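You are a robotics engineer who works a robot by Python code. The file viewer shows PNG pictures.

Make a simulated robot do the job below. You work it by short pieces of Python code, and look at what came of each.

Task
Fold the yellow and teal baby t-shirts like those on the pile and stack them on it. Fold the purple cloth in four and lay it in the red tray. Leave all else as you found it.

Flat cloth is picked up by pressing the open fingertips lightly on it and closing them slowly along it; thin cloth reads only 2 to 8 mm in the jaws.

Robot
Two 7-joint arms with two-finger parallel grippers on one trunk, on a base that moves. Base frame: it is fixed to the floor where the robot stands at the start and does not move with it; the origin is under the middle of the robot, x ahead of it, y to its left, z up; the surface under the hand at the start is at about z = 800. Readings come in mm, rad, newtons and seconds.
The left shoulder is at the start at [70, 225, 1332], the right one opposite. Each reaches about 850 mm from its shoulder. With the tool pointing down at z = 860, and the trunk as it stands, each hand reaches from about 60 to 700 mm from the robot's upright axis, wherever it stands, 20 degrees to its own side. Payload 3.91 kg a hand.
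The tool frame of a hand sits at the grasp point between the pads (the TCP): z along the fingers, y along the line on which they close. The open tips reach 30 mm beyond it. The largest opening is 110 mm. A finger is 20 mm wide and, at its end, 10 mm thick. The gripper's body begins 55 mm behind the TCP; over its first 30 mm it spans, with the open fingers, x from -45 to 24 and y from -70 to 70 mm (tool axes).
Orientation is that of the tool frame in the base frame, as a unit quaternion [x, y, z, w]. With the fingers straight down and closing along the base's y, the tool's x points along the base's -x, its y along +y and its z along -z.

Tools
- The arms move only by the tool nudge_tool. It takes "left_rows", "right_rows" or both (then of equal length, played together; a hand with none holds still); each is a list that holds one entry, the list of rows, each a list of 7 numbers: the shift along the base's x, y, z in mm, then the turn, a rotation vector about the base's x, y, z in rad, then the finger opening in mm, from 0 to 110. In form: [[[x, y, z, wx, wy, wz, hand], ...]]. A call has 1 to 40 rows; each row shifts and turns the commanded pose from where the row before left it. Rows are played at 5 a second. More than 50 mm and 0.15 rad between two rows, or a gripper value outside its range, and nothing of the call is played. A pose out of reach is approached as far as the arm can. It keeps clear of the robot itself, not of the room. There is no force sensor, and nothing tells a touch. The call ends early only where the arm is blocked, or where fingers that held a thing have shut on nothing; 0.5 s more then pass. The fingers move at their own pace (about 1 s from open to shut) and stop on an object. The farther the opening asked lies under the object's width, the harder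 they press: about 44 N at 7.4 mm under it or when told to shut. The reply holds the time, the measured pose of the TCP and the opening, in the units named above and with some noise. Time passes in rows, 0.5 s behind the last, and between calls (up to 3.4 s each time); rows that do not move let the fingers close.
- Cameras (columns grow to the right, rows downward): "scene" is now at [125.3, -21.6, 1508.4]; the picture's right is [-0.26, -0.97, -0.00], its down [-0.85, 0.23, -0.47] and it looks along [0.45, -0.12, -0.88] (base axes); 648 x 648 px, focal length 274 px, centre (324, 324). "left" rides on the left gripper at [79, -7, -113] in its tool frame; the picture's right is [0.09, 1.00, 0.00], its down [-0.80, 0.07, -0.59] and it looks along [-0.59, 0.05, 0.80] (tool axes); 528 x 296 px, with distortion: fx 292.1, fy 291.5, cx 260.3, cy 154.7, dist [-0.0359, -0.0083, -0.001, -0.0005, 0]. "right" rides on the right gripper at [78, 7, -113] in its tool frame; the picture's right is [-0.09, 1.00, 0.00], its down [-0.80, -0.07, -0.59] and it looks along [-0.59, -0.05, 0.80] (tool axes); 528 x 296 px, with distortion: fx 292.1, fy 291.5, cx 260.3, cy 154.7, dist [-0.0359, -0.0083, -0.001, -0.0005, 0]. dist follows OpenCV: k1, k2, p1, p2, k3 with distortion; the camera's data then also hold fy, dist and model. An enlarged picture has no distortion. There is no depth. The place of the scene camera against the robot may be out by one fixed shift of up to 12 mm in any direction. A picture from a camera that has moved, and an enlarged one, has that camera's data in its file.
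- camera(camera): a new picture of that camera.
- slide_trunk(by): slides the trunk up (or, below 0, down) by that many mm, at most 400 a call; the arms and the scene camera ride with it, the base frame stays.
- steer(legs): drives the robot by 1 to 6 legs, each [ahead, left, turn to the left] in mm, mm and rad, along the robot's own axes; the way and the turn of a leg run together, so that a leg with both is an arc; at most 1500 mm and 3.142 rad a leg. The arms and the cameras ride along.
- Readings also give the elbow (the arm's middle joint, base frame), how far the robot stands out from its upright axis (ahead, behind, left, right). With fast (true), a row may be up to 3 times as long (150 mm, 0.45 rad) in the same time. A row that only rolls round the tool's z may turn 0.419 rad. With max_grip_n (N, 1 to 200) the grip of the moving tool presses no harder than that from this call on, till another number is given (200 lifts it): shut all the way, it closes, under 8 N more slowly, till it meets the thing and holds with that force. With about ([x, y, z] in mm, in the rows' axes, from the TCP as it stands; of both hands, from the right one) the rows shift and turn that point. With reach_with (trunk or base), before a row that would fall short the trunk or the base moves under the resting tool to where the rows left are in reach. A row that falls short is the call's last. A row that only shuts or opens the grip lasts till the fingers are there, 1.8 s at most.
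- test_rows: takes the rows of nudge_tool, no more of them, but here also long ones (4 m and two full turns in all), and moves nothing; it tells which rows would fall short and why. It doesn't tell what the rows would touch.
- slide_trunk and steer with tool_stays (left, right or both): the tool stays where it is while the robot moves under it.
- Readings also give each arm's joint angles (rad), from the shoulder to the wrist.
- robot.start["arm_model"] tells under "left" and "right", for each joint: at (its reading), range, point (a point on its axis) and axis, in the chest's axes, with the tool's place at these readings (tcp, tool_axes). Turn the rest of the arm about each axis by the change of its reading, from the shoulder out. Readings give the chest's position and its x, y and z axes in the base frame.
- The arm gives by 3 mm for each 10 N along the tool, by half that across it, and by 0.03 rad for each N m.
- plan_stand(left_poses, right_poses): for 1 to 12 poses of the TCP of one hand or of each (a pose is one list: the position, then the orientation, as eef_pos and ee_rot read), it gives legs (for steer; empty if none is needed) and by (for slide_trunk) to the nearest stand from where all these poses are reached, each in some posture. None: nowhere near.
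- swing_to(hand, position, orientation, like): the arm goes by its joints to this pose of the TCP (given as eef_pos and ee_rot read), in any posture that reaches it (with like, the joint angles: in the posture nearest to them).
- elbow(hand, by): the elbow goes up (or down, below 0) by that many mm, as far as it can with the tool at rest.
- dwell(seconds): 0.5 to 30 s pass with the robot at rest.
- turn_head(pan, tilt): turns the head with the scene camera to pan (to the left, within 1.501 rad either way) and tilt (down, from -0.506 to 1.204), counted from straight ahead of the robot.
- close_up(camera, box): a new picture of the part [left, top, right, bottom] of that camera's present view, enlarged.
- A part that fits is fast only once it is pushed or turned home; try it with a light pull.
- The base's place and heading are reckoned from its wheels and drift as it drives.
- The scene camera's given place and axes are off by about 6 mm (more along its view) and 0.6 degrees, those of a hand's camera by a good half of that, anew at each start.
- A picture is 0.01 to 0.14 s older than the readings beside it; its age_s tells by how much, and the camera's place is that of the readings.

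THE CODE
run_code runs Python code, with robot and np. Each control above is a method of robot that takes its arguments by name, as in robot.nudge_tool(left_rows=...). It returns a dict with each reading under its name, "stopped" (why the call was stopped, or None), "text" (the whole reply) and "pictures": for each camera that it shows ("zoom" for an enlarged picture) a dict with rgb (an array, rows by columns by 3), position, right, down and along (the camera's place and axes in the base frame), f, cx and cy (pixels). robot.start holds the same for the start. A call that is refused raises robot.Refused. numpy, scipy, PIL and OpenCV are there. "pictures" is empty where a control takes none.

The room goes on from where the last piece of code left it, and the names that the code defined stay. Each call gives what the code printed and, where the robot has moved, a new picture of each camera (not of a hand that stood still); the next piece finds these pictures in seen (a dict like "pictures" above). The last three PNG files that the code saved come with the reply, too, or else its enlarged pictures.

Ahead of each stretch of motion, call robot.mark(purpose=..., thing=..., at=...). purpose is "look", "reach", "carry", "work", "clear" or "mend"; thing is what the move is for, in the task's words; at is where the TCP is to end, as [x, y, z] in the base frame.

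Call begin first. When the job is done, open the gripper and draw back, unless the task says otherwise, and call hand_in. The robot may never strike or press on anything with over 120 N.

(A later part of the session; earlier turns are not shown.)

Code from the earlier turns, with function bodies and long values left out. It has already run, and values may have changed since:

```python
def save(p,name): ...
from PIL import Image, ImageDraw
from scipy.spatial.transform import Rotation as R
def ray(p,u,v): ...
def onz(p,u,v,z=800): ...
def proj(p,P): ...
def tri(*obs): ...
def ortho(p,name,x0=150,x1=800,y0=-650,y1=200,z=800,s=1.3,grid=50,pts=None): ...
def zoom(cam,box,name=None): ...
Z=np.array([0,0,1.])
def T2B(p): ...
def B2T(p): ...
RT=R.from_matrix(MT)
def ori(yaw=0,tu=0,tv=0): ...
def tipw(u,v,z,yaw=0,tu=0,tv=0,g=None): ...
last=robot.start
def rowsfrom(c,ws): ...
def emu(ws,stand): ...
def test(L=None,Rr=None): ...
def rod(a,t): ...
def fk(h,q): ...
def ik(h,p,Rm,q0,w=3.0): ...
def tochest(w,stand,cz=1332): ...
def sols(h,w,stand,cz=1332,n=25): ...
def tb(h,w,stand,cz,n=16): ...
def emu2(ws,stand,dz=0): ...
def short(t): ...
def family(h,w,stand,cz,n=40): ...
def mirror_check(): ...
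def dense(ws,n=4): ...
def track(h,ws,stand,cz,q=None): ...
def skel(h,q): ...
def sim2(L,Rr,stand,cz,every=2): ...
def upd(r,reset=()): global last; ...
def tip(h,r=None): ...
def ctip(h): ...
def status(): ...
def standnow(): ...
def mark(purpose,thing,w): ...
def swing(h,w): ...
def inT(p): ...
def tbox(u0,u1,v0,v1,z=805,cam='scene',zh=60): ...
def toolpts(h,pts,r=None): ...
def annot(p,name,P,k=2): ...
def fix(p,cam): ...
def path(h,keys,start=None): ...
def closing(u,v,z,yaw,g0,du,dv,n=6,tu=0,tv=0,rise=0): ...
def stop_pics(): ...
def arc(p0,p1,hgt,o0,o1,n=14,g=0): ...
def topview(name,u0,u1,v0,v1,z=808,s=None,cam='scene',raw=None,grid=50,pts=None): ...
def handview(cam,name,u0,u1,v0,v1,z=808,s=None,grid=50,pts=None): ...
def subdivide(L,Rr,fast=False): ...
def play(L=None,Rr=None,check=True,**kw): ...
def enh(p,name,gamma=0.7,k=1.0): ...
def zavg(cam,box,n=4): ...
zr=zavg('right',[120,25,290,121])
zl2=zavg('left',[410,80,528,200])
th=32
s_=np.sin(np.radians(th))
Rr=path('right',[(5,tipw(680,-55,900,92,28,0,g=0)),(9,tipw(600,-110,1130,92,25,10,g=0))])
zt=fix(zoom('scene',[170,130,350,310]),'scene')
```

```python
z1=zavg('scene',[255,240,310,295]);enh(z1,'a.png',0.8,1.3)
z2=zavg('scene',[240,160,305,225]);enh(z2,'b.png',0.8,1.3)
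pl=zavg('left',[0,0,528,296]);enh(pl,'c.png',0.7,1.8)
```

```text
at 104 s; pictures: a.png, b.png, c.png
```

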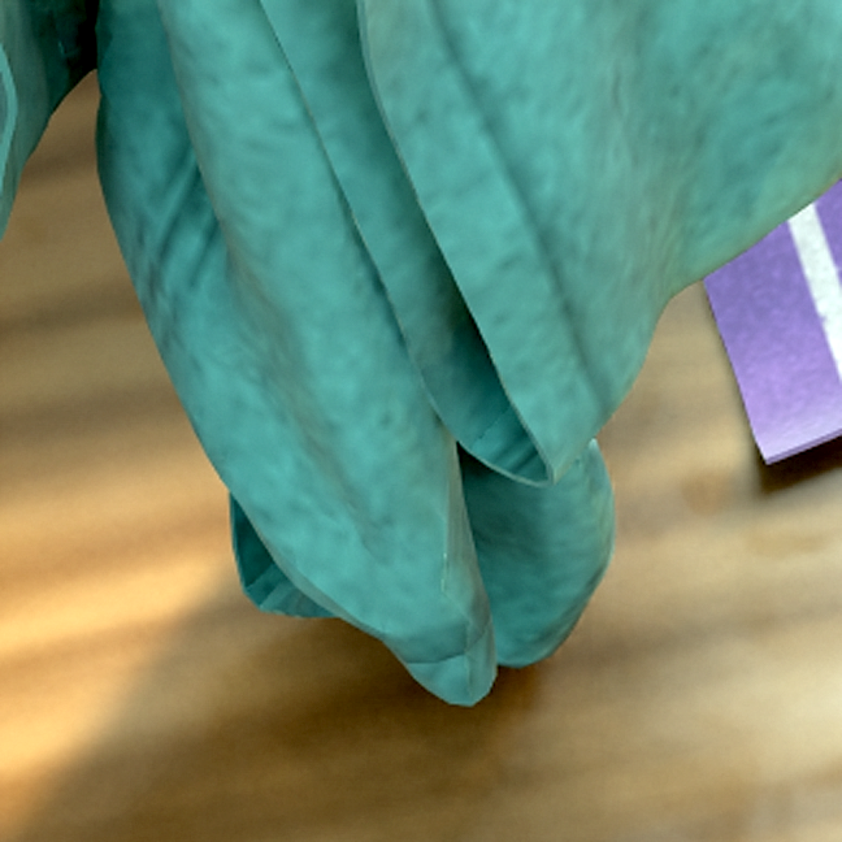

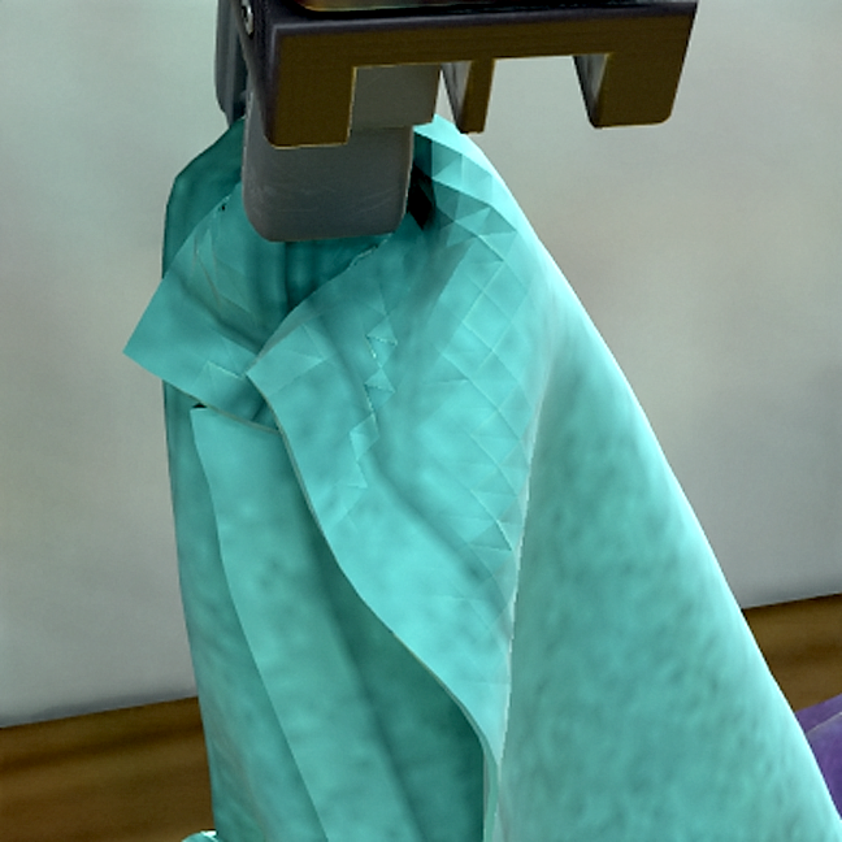

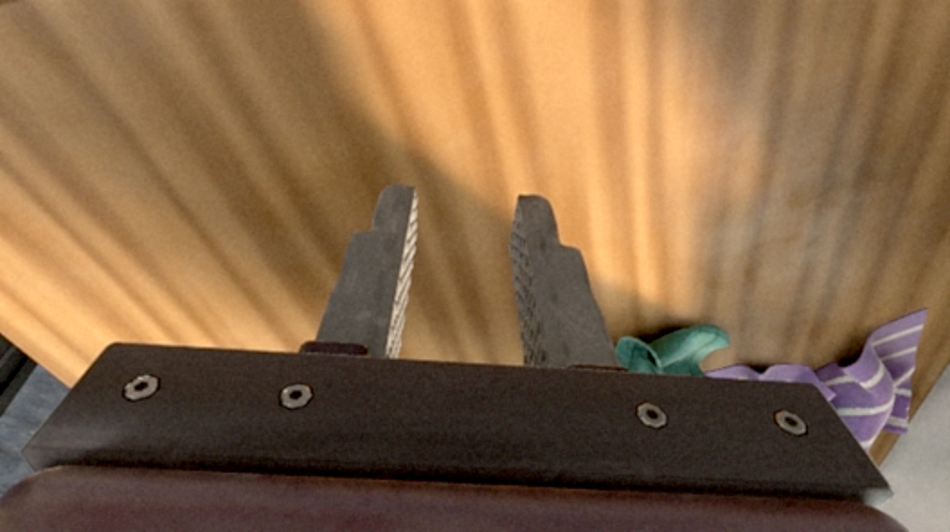

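```python
g=tip('right')
for z in (840,860,880,900,920): X=onz(z1,550/1.3,483/1.3,z);print(X,np.linalg.norm(X-g))
def look_at(d,up):
    z=np.array(d,float);z/=np.linalg.norm(z);x=np.array(up,float);x-=z*(x@z);x/=np.linalg.norm(x)
    return R.from_matrix(np.stack([x,np.cross(z,x),z],1))
def tipd(p,d,up,g=None):
    o=look_at(d,up);return (T2B(np.array(p,float)-30*o.apply([0,0,1])),RT*o,g)
def dirv(az,el): az,el=np.radians([az,el]);return np.array([np.cos(el)*np.cos(az),np.cos(el)*np.sin(az),np.sin(el)])
for az in (-15,-35):
  for el in (-10,-25):
    d=dirv(az,el);c=np.array([560,-115,900.])
    L=path('left',[(14,tipd(c-90*d,d,Z,36)),(4,tipd(c+15*d,d,Z,36))])
    print(az,el,short(test(L)),track('left',L[::3]+L[-1:],standnow(),1247,last['left_joint angles'])[-1])
```

```text
[ 607.6 -125.1  840. ] 291.26057946835635
[ 591.3 -123.7  860. ] 271.26270210360616
[ 575.  -122.3  880. ] 252.32421635264168
[ 558.8 -120.9  900. ] 234.7017148819276
[ 542.5 -119.5  920. ] 218.7135294950416
-15 -10 left hand would fall short: row 11, 12, 13, 14 (row 11: the arm would meet the robot's body; short by 6.0 mm and 0.035 rad (array([ 1.6, -0.1, -2.5,  1.6, -0.4, -1.3, -0.2]), np.float64(9.56031095092039))
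-15 -25 every row is in reach (array([ 1.8, -0.2, -2.5,  1.7, -0.5, -1. , -0. ]), np.float64(0.04653507584201363))
-35 -10 every row is in reach (array([ 1.2,  0.4, -2.2,  1.6,  0.8, -0.5, -1.9]), np.float64(0.0114077944280344))
-35 -25 every row is in reach (array([ 1.5,  0.4, -2.3,  1.7,  0.3, -0.7, -1.4]), np.float64(0.011674139557208408))
at 104 s; pictures: scene
```

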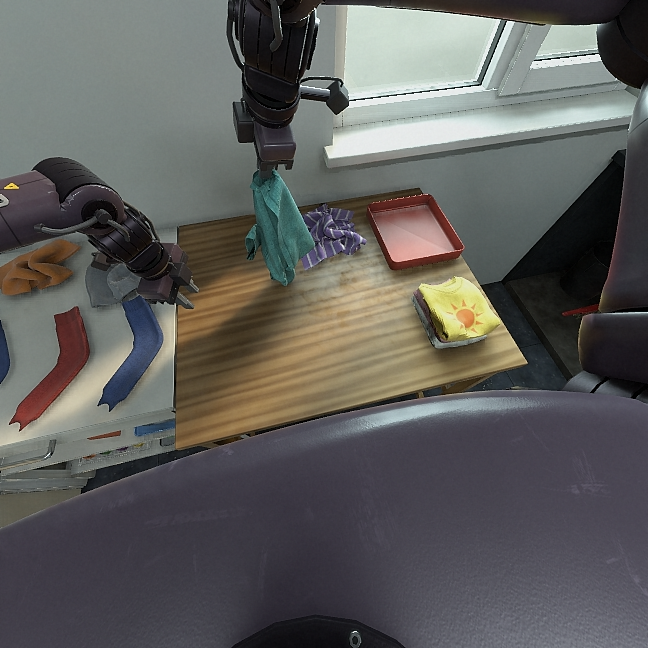

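```python
d=dirv(-32,-14);c=np.array([570,-122,885.])
L=path('left',[(14,tipd(c-90*d,d,Z,40))])
mark('reach','teal baby t-shirt',tipd(c+15*d,d,Z))
play(L);status()
pl=zavg('left',[130,0,400,151]);enh(pl,'a.png',0.8,1.8)
```

```text
left tip [497.2 -77.  905.6] cmd [495.9 -75.7 906.8] gap 39.2 q [1.36, 0.48, -2.53, 1.93, 1.12, -0.75, -2.03] rot err 0.006
right tip [ 599.8 -110.2 1130.5] cmd [ 600. -110. 1130.] gap 4.1 q [2.09, 0.42, -1.8, 1.58, -1.22, 0.14, 1.17] rot err 0.005
base [-12.6, -64.2, -0.15] chest [-3.1, -68.8, 1247.1] t 110.2
at 111 s; pictures: scene, left, a.png
```

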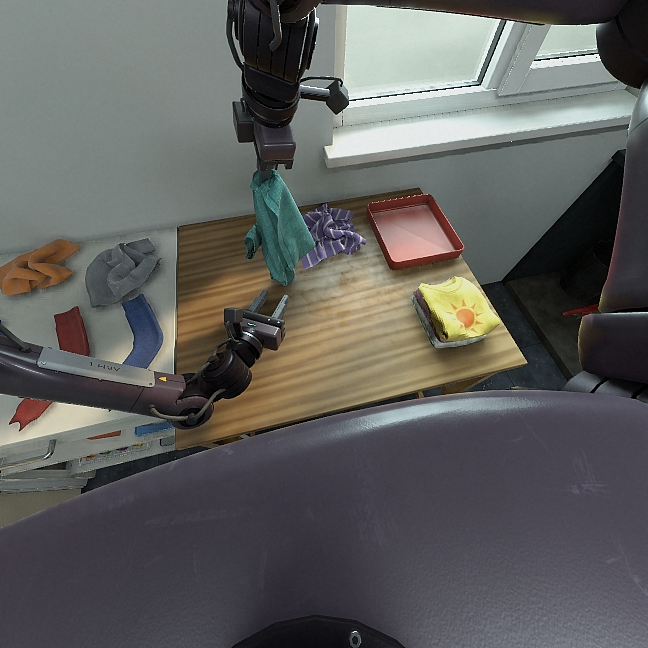

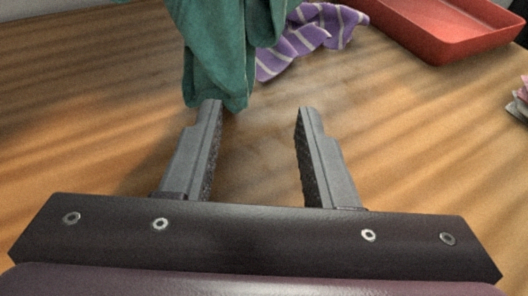

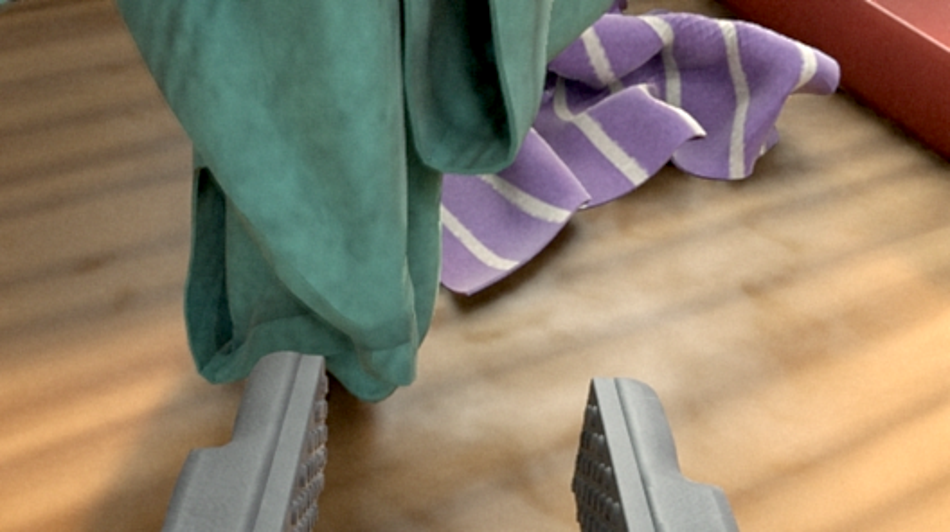

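```python
z1=zavg('scene',[255,240,310,295]);enh(z1,'a.png',0.8,1.3)
k1,k2=1.3,1.8
print('U right',tri((z1,550/k1,483/k1),(pl,508/k2,165/k2)))
print('U left',tri((z1,462/k1,450/k1),(pl,425/k2,165/k2)))
print('shoulder',tri((z1,480/k1,704/k1),(pl,410/k2,385/k2)))
print('cuff',tri((z1,262/k1,610/k1),(pl,210/k2,382/k2)))
```

```text
U right (array([ 550.2, -120.7,  909.3]), [0.5, 0.5])
U left (array([ 563.6, -109.3,  904.8]), [0.7, 0.7])
shoulder (array([ 553.5, -103.4,  854.5]), [0.0, 0.0])
cuff (array([604.7, -71.3, 826.2]), [0.3, 0.3])
at 111 s; pictures: a.png
```

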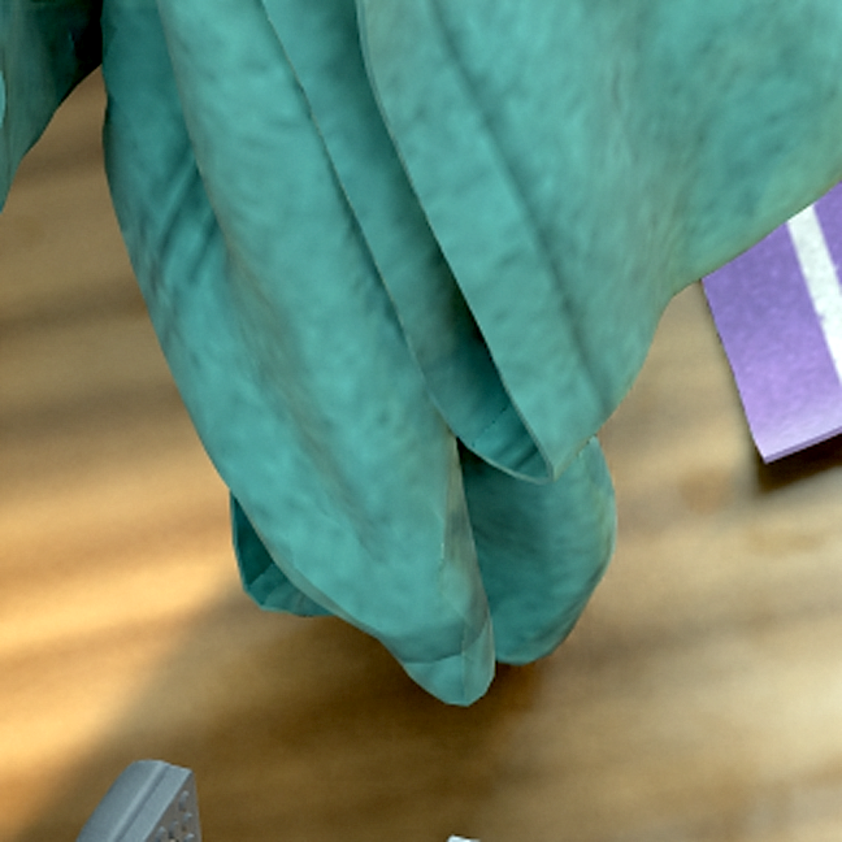

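```python
d=dirv(-32,-10);c=np.array([565,-140,913.])
L=path('left',[(4,tipd(c-50*d,d,Z,26)),(5,tipd(c,d,Z,26))])
play(L);status()
pl=zavg('left',[170,10,350,150]);enh(pl,'a.png',0.8,1.8)
z1=zavg('scene',[255,240,310,295]);enh(z1,'b.png',0.8,1.3)
```

```text
left tip [ 565.6 -141.9  911.5] cmd [ 565. -140.  913.] gap 25.5 q [1.13, 0.44, -2.11, 1.67, 0.82, -0.64, -2.02] rot err 0.008
right tip [ 599.9 -110.8 1130.6] cmd [ 600. -110. 1130.] gap 4.1 q [2.1, 0.42, -1.8, 1.58, -1.22, 0.14, 1.17] rot err 0.005
base [-12.6, -64.2, -0.15] chest [-2.9, -69.4, 1246.5] t 113.0
at 113 s; pictures: scene, left, a.png, b.png
```

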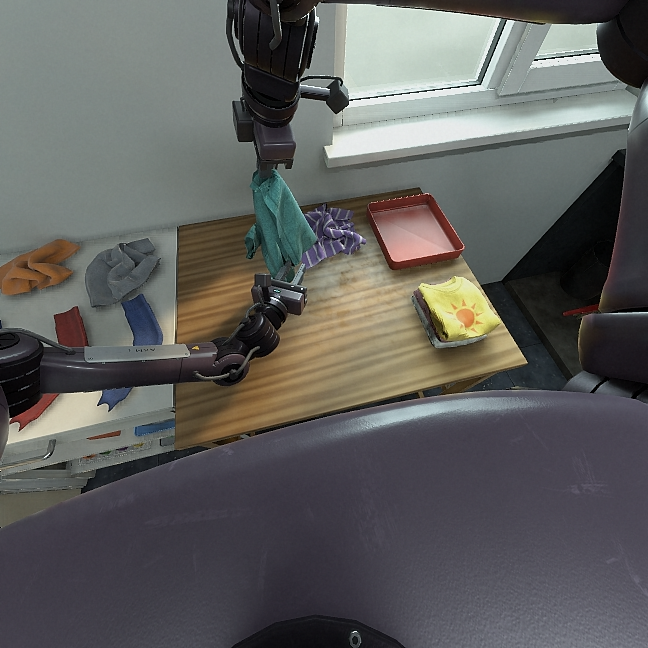

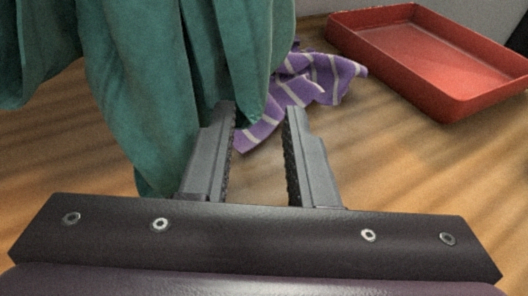

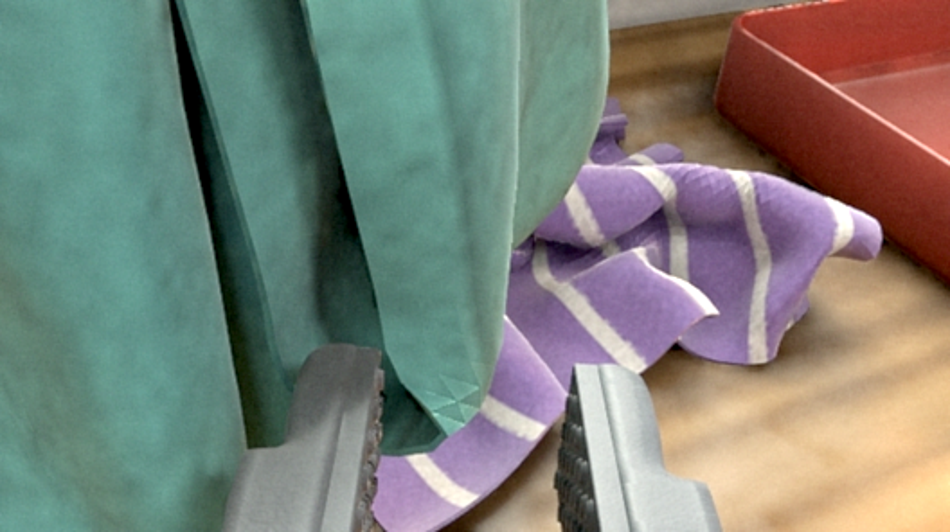

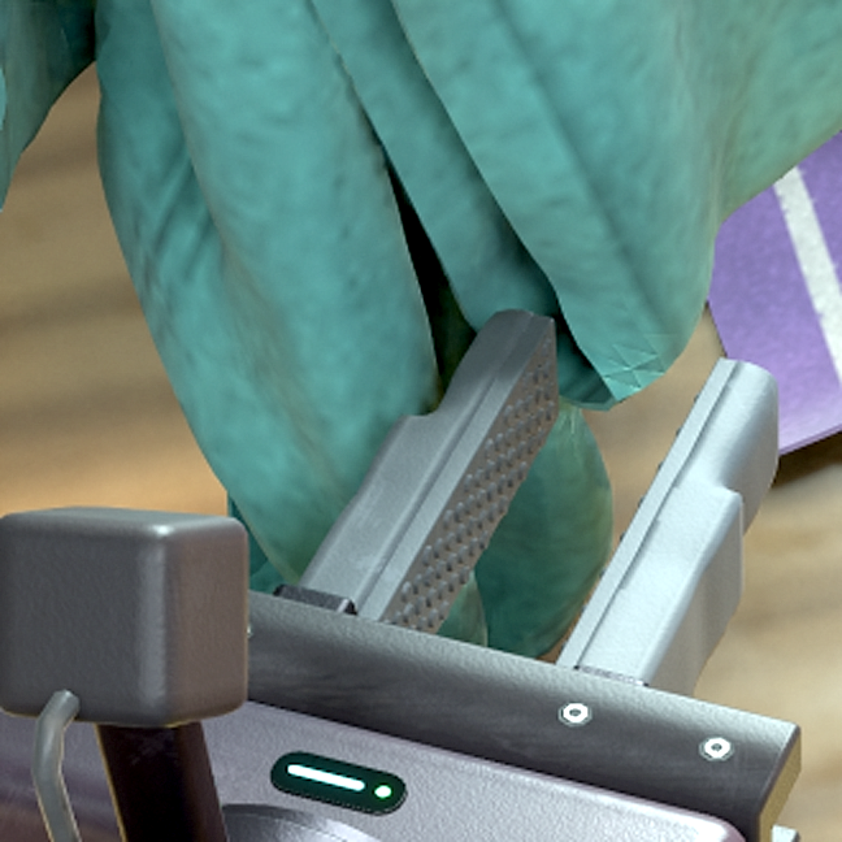

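```python
def intool(h,X): return (RT.inv()*R.from_quat(last[h+'_ee_rot'])).inv().apply(X-tip(h))
for n,a,b in [('front corner',(612,407),(447,437)),('front edge kink',(575,355),(400,380)),('back edge',(470,325),(293,392))]:
    X,e=tri((z1,a[0]/1.3,a[1]/1.3),(pl,b[0]/1.8,b[1]/1.8));print(n,X,e,intool('left',X))
X,e=tri((z1,556/1.3,318/1.3),(pl,383/1.8,350/1.8));print('finger corner',X,e,intool('left',X))
```

```text
front corner [ 557.9 -132.7  914.3] [0.2, 0.2] [  0.7  -3.7 -11.8]
front edge kink [ 564.4 -128.8  920.5] [0.1, 0.1] [  7.4 -10.5  -9.5]
back edge [ 573.7 -115.5  918.3] [2.2, 2.2] [  5.4 -26.7  -8.3]
finger corner [ 568.2 -127.5  924.1] [0.7, 0.7] [ 11.4 -13.6  -7.6]
at 113 s; pictures: none, as the robot has not moved
```

```python
r_=np.array([np.sin(np.radians(-32)),-np.cos(np.radians(-32)),0])
d2=dirv(-42,-10);c2=c+14*d+13*r_+[0,0,6]
L=path('left',[(5,tipd(c2,d2,Z,34))])
play(L);status()
pl=zavg('left',[170,10,350,150]);enh(pl,'a.png',0.8,1.5)
z1=zavg('scene',[265,240,320,295]);enh(z1,'b.png',0.8,1.1)
```

```text
left tip [ 570.7 -160.4  915.1] cmd [ 569.8 -158.3  916.6] gap 33.7 q [1.2, 0.46, -2.11, 1.64, 0.67, -0.44, -1.91] rot err 0.010
right tip [ 600.1 -110.6 1130.6] cmd [ 600. -110. 1130.] gap 4.1 q [2.1, 0.42, -1.8, 1.58, -1.22, 0.14, 1.17] rot err 0.005
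base [-12.6, -64.2, -0.15] chest [-2.8, -69.3, 1246.5] t 114.4
at 115 s; pictures: scene, left, a.png, b.png
```

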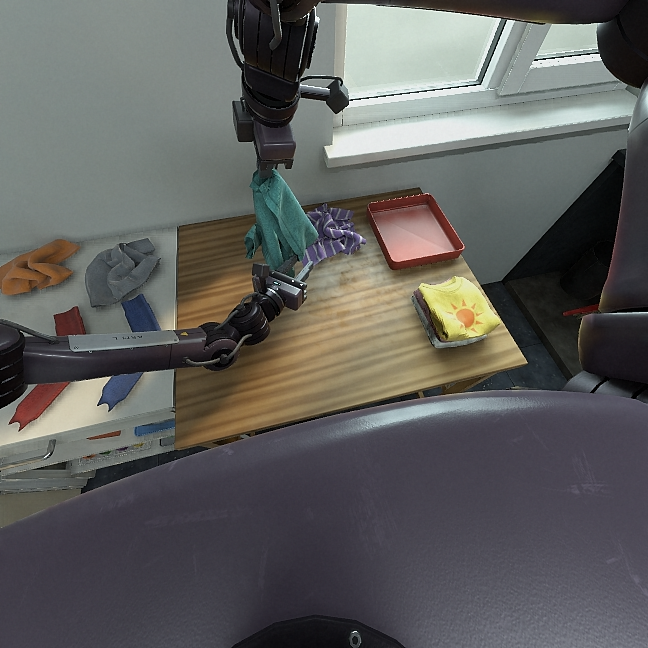

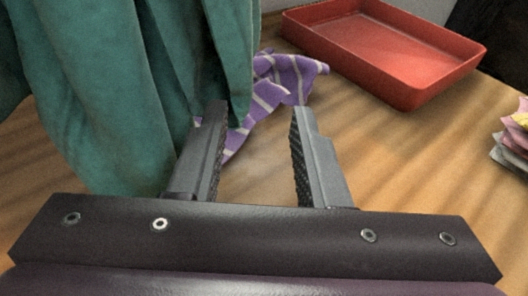

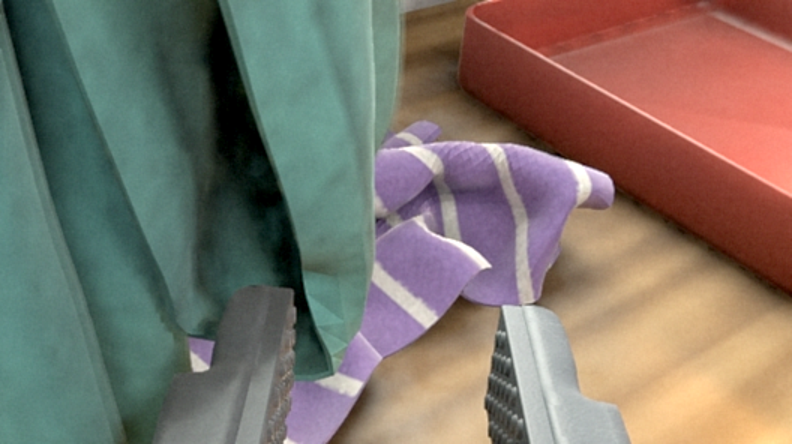

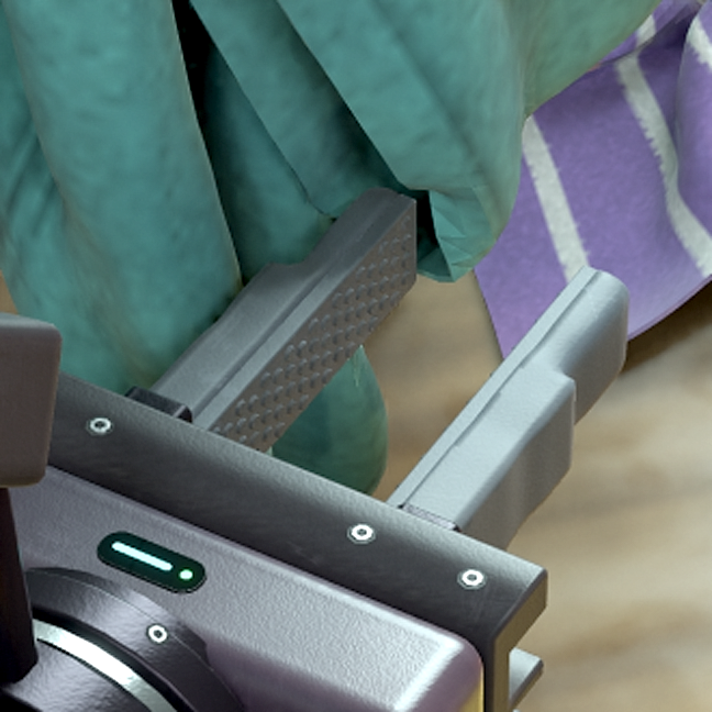

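```python
r2=np.array([np.sin(np.radians(-42)),-np.cos(np.radians(-42)),0])
c3=c2-4*r2+[0,0,17]
L=path('left',[(4,tipd(c3,d2,Z,34))])
play(L);status()
pl=zavg('left',[170,10,350,150]);enh(pl,'a.png',0.8,1.5)
z1=zavg('scene',[265,240,320,295]);enh(z1,'b.png',0.8,1.1)
```

```text
left tip [ 572.9 -156.9  931.6] cmd [ 572.5 -155.4  933.6] gap 33.7 q [1.23, 0.49, -2.1, 1.68, 0.64, -0.46, -1.9] rot err 0.010
right tip [ 600.  -110.7 1130.6] cmd [ 600. -110. 1130.] gap 4.1 q [2.1, 0.42, -1.8, 1.58, -1.22, 0.14, 1.17] rot err 0.005
base [-12.6, -64.2, -0.15] chest [-2.8, -69.2, 1246.5] t 116.3
at 117 s; pictures: scene, left, a.png, b.png
```

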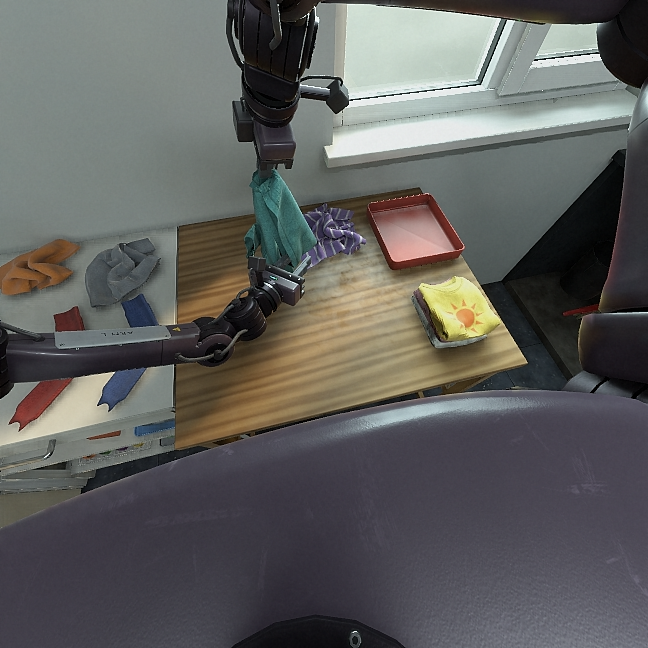

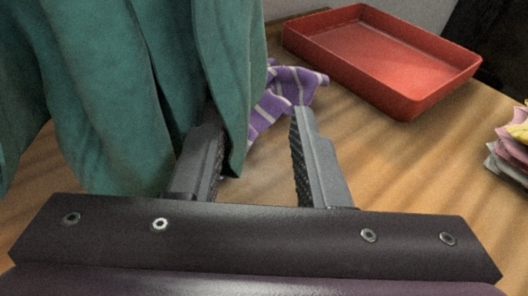

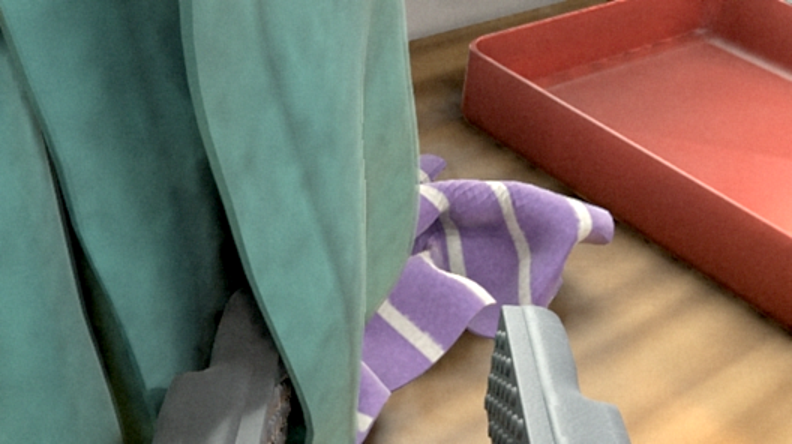

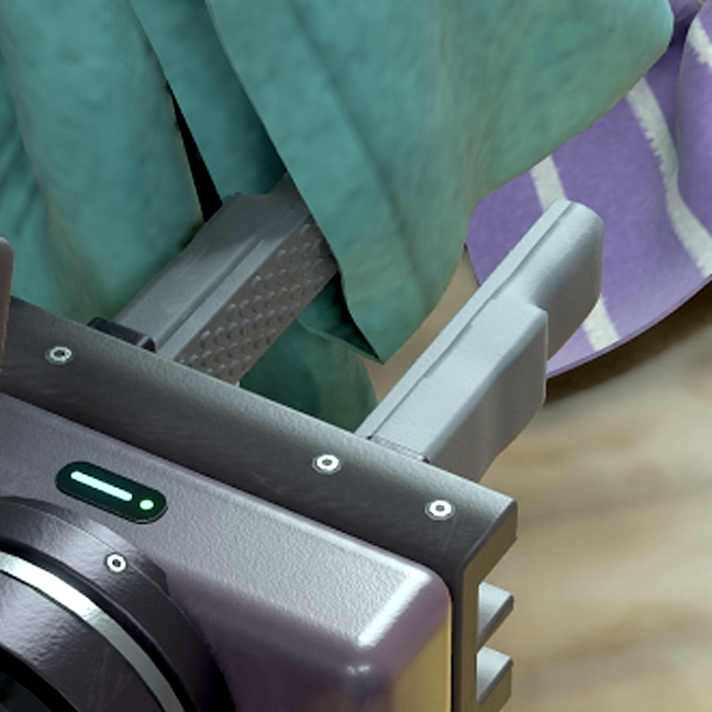

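```python
L=[tipd(c3-r2*(34-max(g,2))/2*0.8+d2*4*min(1,(i+1)/3)+[0,0,-3*min(1,(i+1)/3)],d2,Z,g) for i,g in enumerate([26,18,10,0,0,0])]
play(L);status()
pl=zavg('left',[170,10,350,150]);enh(pl,'a.png',0.8,1.5)
```

```text
left tip [ 584.7 -150.3  928.9] cmd [ 584.  -148.5  929.9] gap 1.9 q [1.24, 0.49, -2.11, 1.64, 0.64, -0.43, -1.87] rot err 0.003
right tip [ 600.  -110.7 1130.6] cmd [ 600. -110. 1130.] gap 4.1 q [2.09, 0.42, -1.8, 1.58, -1.22, 0.14, 1.17] rot err 0.005
base [-12.6, -64.2, -0.15] chest [-2.8, -69.3, 1247.1] t 118.2
at 119 s; pictures: scene, left, a.png
```

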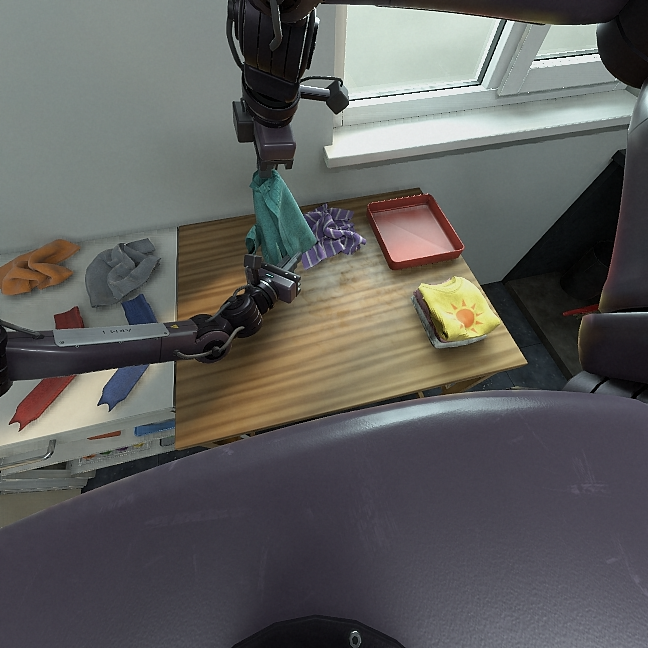

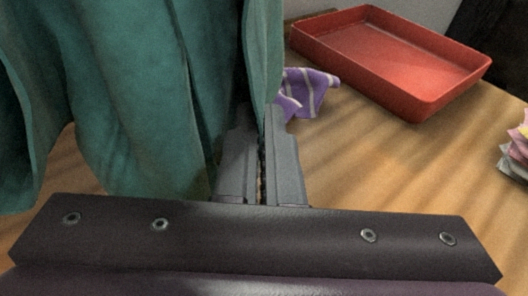

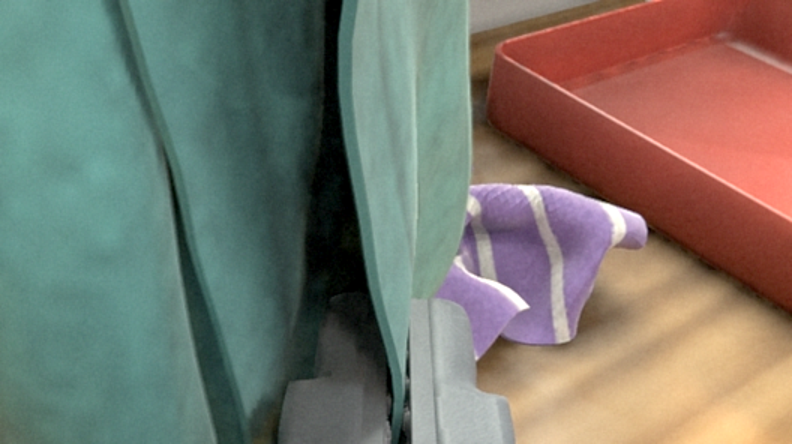

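```python
L=path('left',[(6,tipd((545,-90,965),dirv(-32,-18),(0,-0.3,1),0)),(8,tipw(530,10,1085,110,48,-15,g=0)),(8,tipw(555,-20,1200,90,32,-18,g=0))])
Rr=path('right',[(6,tipw(590,-150,1135,88,25,10,g=0)),(8,tipw(550,-185,1085,70,25,20,g=0)),(8,tipw(530,-125,1015,70,25,35,g=0))])
print([round(np.linalg.norm(B2T(a[0]+30*a[1].apply([0,0,1]))-B2T(b[0]+30*b[1].apply([0,0,1])))) for a,b in zip(L,Rr)])
print(short(test(L,Rr)))
a=track('left',L,standnow(),1247,last['left_joint angles']);b=track('right',Rr,standnow(),1247,last['right_joint angles'])
for i in range(0,22,3): print(np.round(a[i][0],2).tolist(),np.round(b[i][0],2).tolist(),round(np.linalg.norm(skel('left',a[i][0])[:,None]-skel('right',b[i][0])[None],axis=2).min()))
```

```text
[203, 199, 195, 191, 188, 186, 183, 179, 176, 177, 181, 187, 193, 196, 193, 188, 187, 189, 196, 205, 212, 214]
every row is in reach
[1.21, 0.49, -2.05, 1.64, 0.57, -0.45, -1.91] [2.08, 0.44, -1.81, 1.56, -1.21, 0.14, 1.15] 178
[1.21, 0.62, -1.99, 1.86, 0.51, -0.61, -2.1] [2.08, 0.51, -1.79, 1.61, -1.23, 0.13, 1.16] 179
[1.29, 0.76, -1.94, 2.04, 0.31, -0.75, -2.14] [2.07, 0.6, -1.77, 1.67, -1.23, 0.13, 1.2] 178
[1.52, 0.9, -1.83, 2.2, -0.32, -0.79, -1.86] [2.03, 0.74, -1.75, 1.79, -1.18, 0.11, 1.3] 174
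[1.8, 0.86, -1.76, 2.24, -0.93, -0.64, -1.53] [1.97, 0.87, -1.75, 1.9, -1.11, 0.07, 1.4] 186
[1.99, 0.79, -1.71, 2.17, -1.11, -0.37, -1.53] [1.89, 0.94, -1.76, 1.96, -0.98, 0.03, 1.42] 203
[2.1, 0.7, -1.66, 1.99, -1.17, -0.09, -1.67] [1.78, 0.95, -1.79, 2.0, -0.82, -0.03, 1.42] 220
[2.15, 0.62, -1.66, 1.83, -1.21, 0.09, -1.84] [1.71, 0.96, -1.8, 2.01, -0.68, -0.04, 1.38] 244
at 119 s; pictures: scene
```

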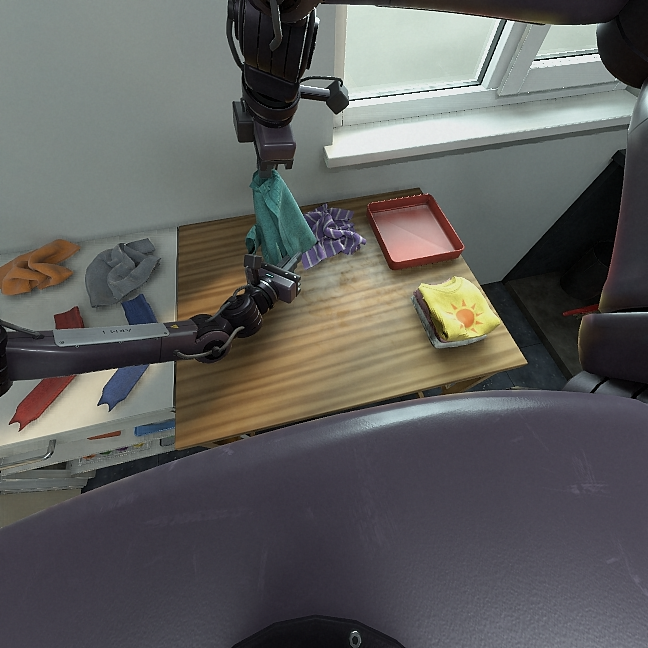

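```python
L=path('left',[(6,tipd((545,-90,990),dirv(-32,-18),(0,-0.3,1),0)),(8,tipw(530,15,1155,110,48,-15,g=0)),(8,tipw(550,-15,1215,90,32,-18,g=0))])
Rr=path('right',[(6,tipw(585,-150,1165,88,25,10,g=0)),(8,tipw(550,-185,1165,70,25,20,g=0)),(8,tipw(525,-120,1035,70,25,35,g=0))])
mark('work','teal baby t-shirt',L[-1])
play(L,Rr);status()
zt=fix(zoom('scene',[150,110,380,340]),'scene');enh(zt,'a.png',0.8,1.3)
```

```text
left tip [ 551.3  -18.1 1211.7] cmd [ 550.  -15. 1215.] gap 1.9 q [2.18, 0.66, -1.62, 1.86, -1.26, 0.12, -1.83] rot err 0.010
right tip [ 526.3 -119.7 1038.3] cmd [ 525. -120. 1035.] gap 4.1 q [1.78, 0.95, -1.8, 2.06, -0.71, -0.04, 1.46] rot err 0.011
base [-12.6, -64.2, -0.15] chest [-3.3, -69.8, 1247.6] t 124.0
at 125 s; pictures: scene, right, left, a.png
```

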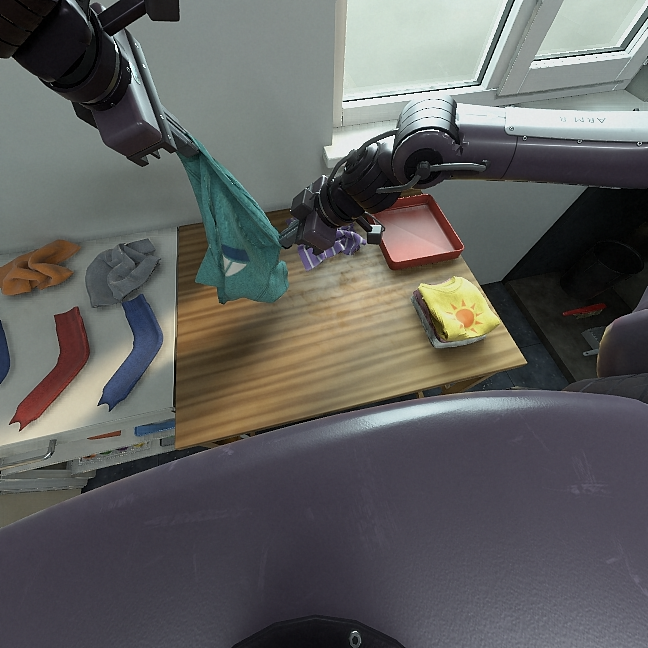

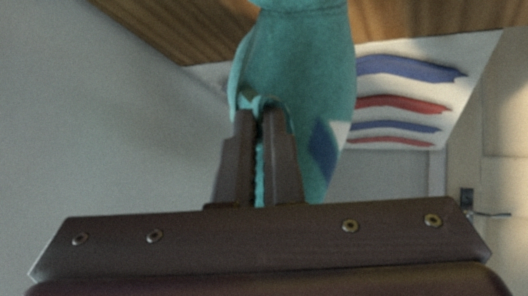

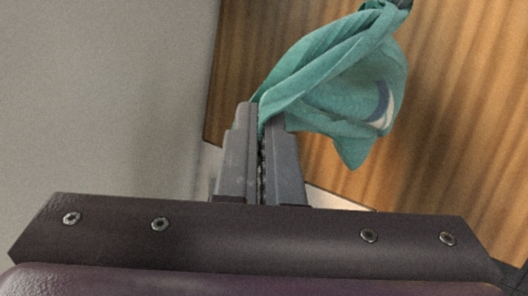

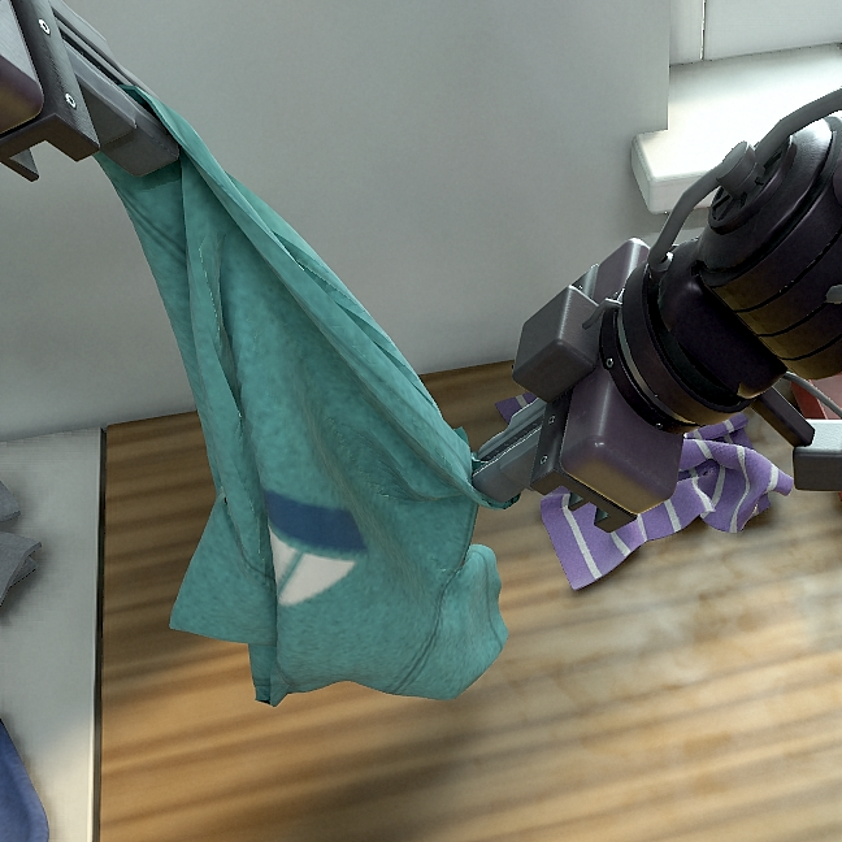

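```python
Rr=path('right',[(3,tipw(527,-105,1040,70,25,35,g=30)),(4,tipw(495,-150,1085,80,30,38,g=36))])
Rr+=path('right',[(11,tipd((455,-150,1000),dirv(45,-15),Z,36))],start=Rr[-1])
mark('reach','teal baby t-shirt',Rr[-1])
print(short(test(None,Rr)))
play(None,Rr);status()
zt=fix(zoom('scene',[150,110,380,340]),'scene');enh(zt,'a.png',0.8,1.3)
```

```text
every row is in reach
left tip [ 550.7  -17.8 1213.8] cmd [ 550.  -15. 1215.] gap 1.9 q [2.18, 0.66, -1.62, 1.86, -1.26, 0.12, -1.83] rot err 0.006
right tip [ 456.1 -150.  1000.4] cmd [ 455. -150. 1000.] gap 34.8 q [1.4, 1.32, -2.19, 2.34, 0.41, -0.19, -2.1] rot err 0.004
base [-12.6, -64.2, -0.15] chest [-4.2, -69.9, 1246.8] t 132.6
at 133 s; pictures: scene, right, a.png
```

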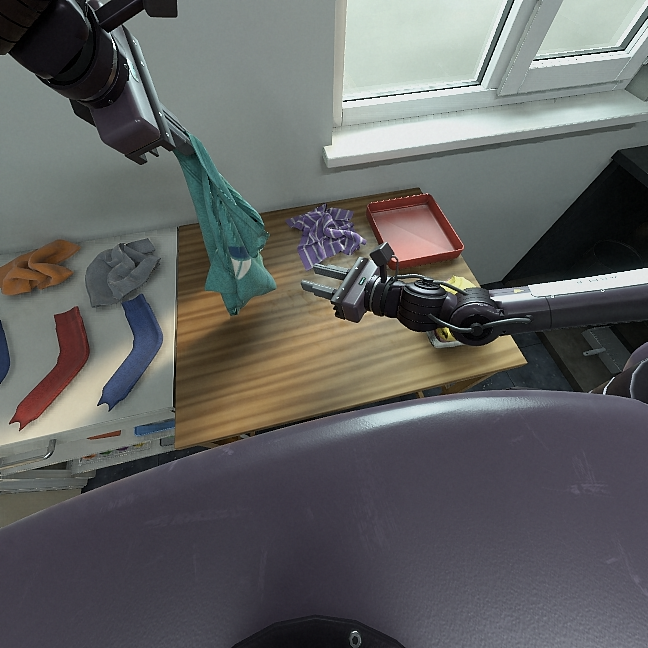

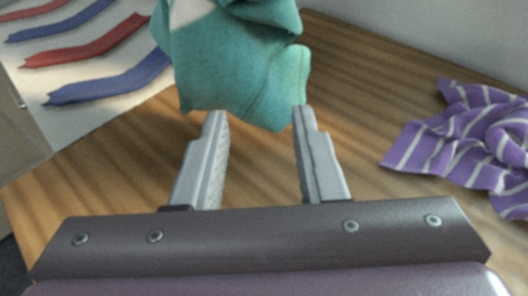

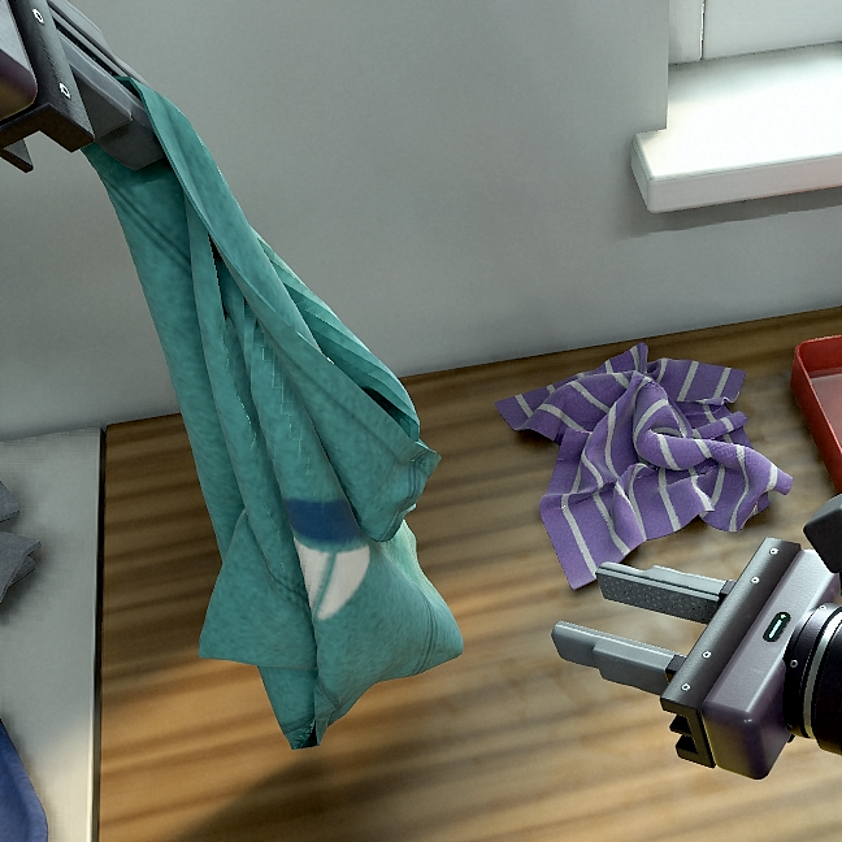

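```python
z1=zavg('scene',[225,205,285,265]);enh(z1,'a.png',0.8,1.3)
pr=zavg('right',[130,0,350,124]);enh(pr,'b.png',0.8,1.5)
pl=zavg('left',[220,0,440,180]);enh(pl,'c.png',0.8,1.5)
g=tip('left')
for z in (980,1000,1020,1040,1060): X=onz(zt,440/1.3,457/1.3,z);print(X,np.linalg.norm(X-g))
```

```text
[604.9 -94.  980. ] 251.7707020683438
[ 583.5  -93.7 1000. ] 229.17290161168575
[ 562.1  -93.3 1020. ] 208.2492497192067
[ 540.7  -93.  1040. ] 189.55495231321737
[ 519.3  -92.6 1060. ] 173.8108415682986
at 133 s; pictures: a.png, b.png, c.png
```

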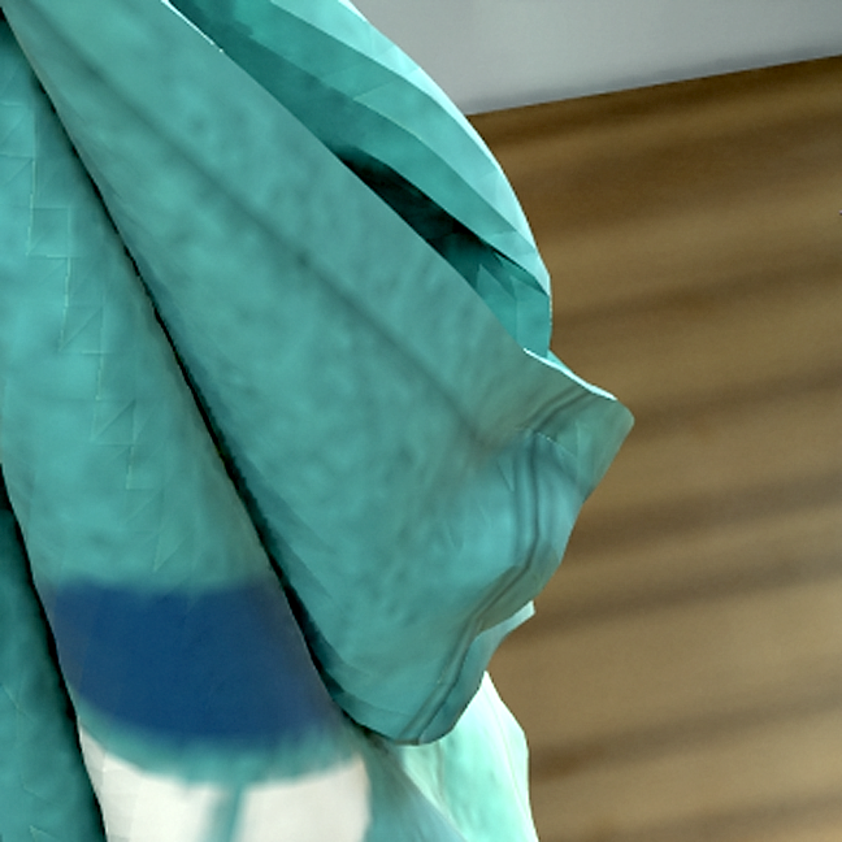

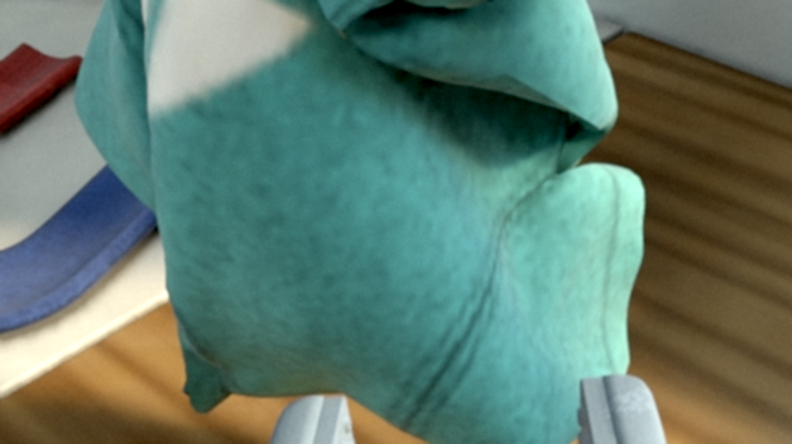

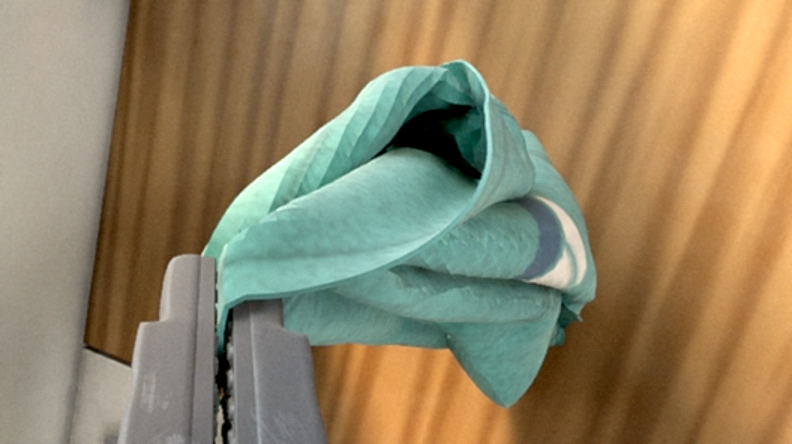

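```python
for n,a,b in [('tip',(633,418),(460,60)),('front kink',(527,352),(487,100)),('seam low',(425,742),(533,190)),('back hem',(548,290),(410,68))]:
    X,e=tri((z1,a[0]/1.3,a[1]/1.3),(pl,b[0]/1.5,b[1]/1.5));print(n,X,e,np.linalg.norm(X-g))
```

```text
tip [ 554.8  -94.8 1027.4] [1.8, 1.8] 201.6416103550706
front kink [ 533.4  -80.4 1061. ] [0.9, 0.9] 165.97479175558672
seam low [ 513.5  -53.  1016.3] [1.9, 1.9] 203.97744505919044
back hem [ 572.   -88.  1037.2] [2.2, 2.2] 191.20309028537702
at 133 s; pictures: none, as the robot has not moved
```

```python
d=dirv(92,-8);c=np.array([556,-73,1031.])
Rr=path('right',[(8,tipd(c-75*d,d,Z,52)),(5,tipd(c,d,Z,52))])
mark('reach','teal baby t-shirt',Rr[-1])
play(None,Rr);status()
pr=zavg('right',[150,0,370,160]);enh(pr,'a.png',0.8,1.5)
z1=zavg('scene',[235,205,295,265]);enh(z1,'b.png',0.8,1.1)
pl=zavg('left',[260,0,420,120]);enh(pl,'c.png',0.8,1.5)
```

```text
left tip [ 550.6  -17.5 1213.8] cmd [ 550.  -15. 1215.] gap 1.9 q [2.18, 0.66, -1.62, 1.86, -1.27, 0.12, -1.83] rot err 0.006
right tip [ 556.7  -72.5 1031.2] cmd [ 556.  -73. 1031.] gap 50.0 q [1.45, 0.75, -1.94, 1.44, 0.19, 0.9, -1.81] rot err 0.003
base [-12.6, -64.2, -0.15] chest [-2.9, -69.7, 1246.8] t 136.4
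at 137 s; pictures: scene, right, a.png, b.png, c.png
```

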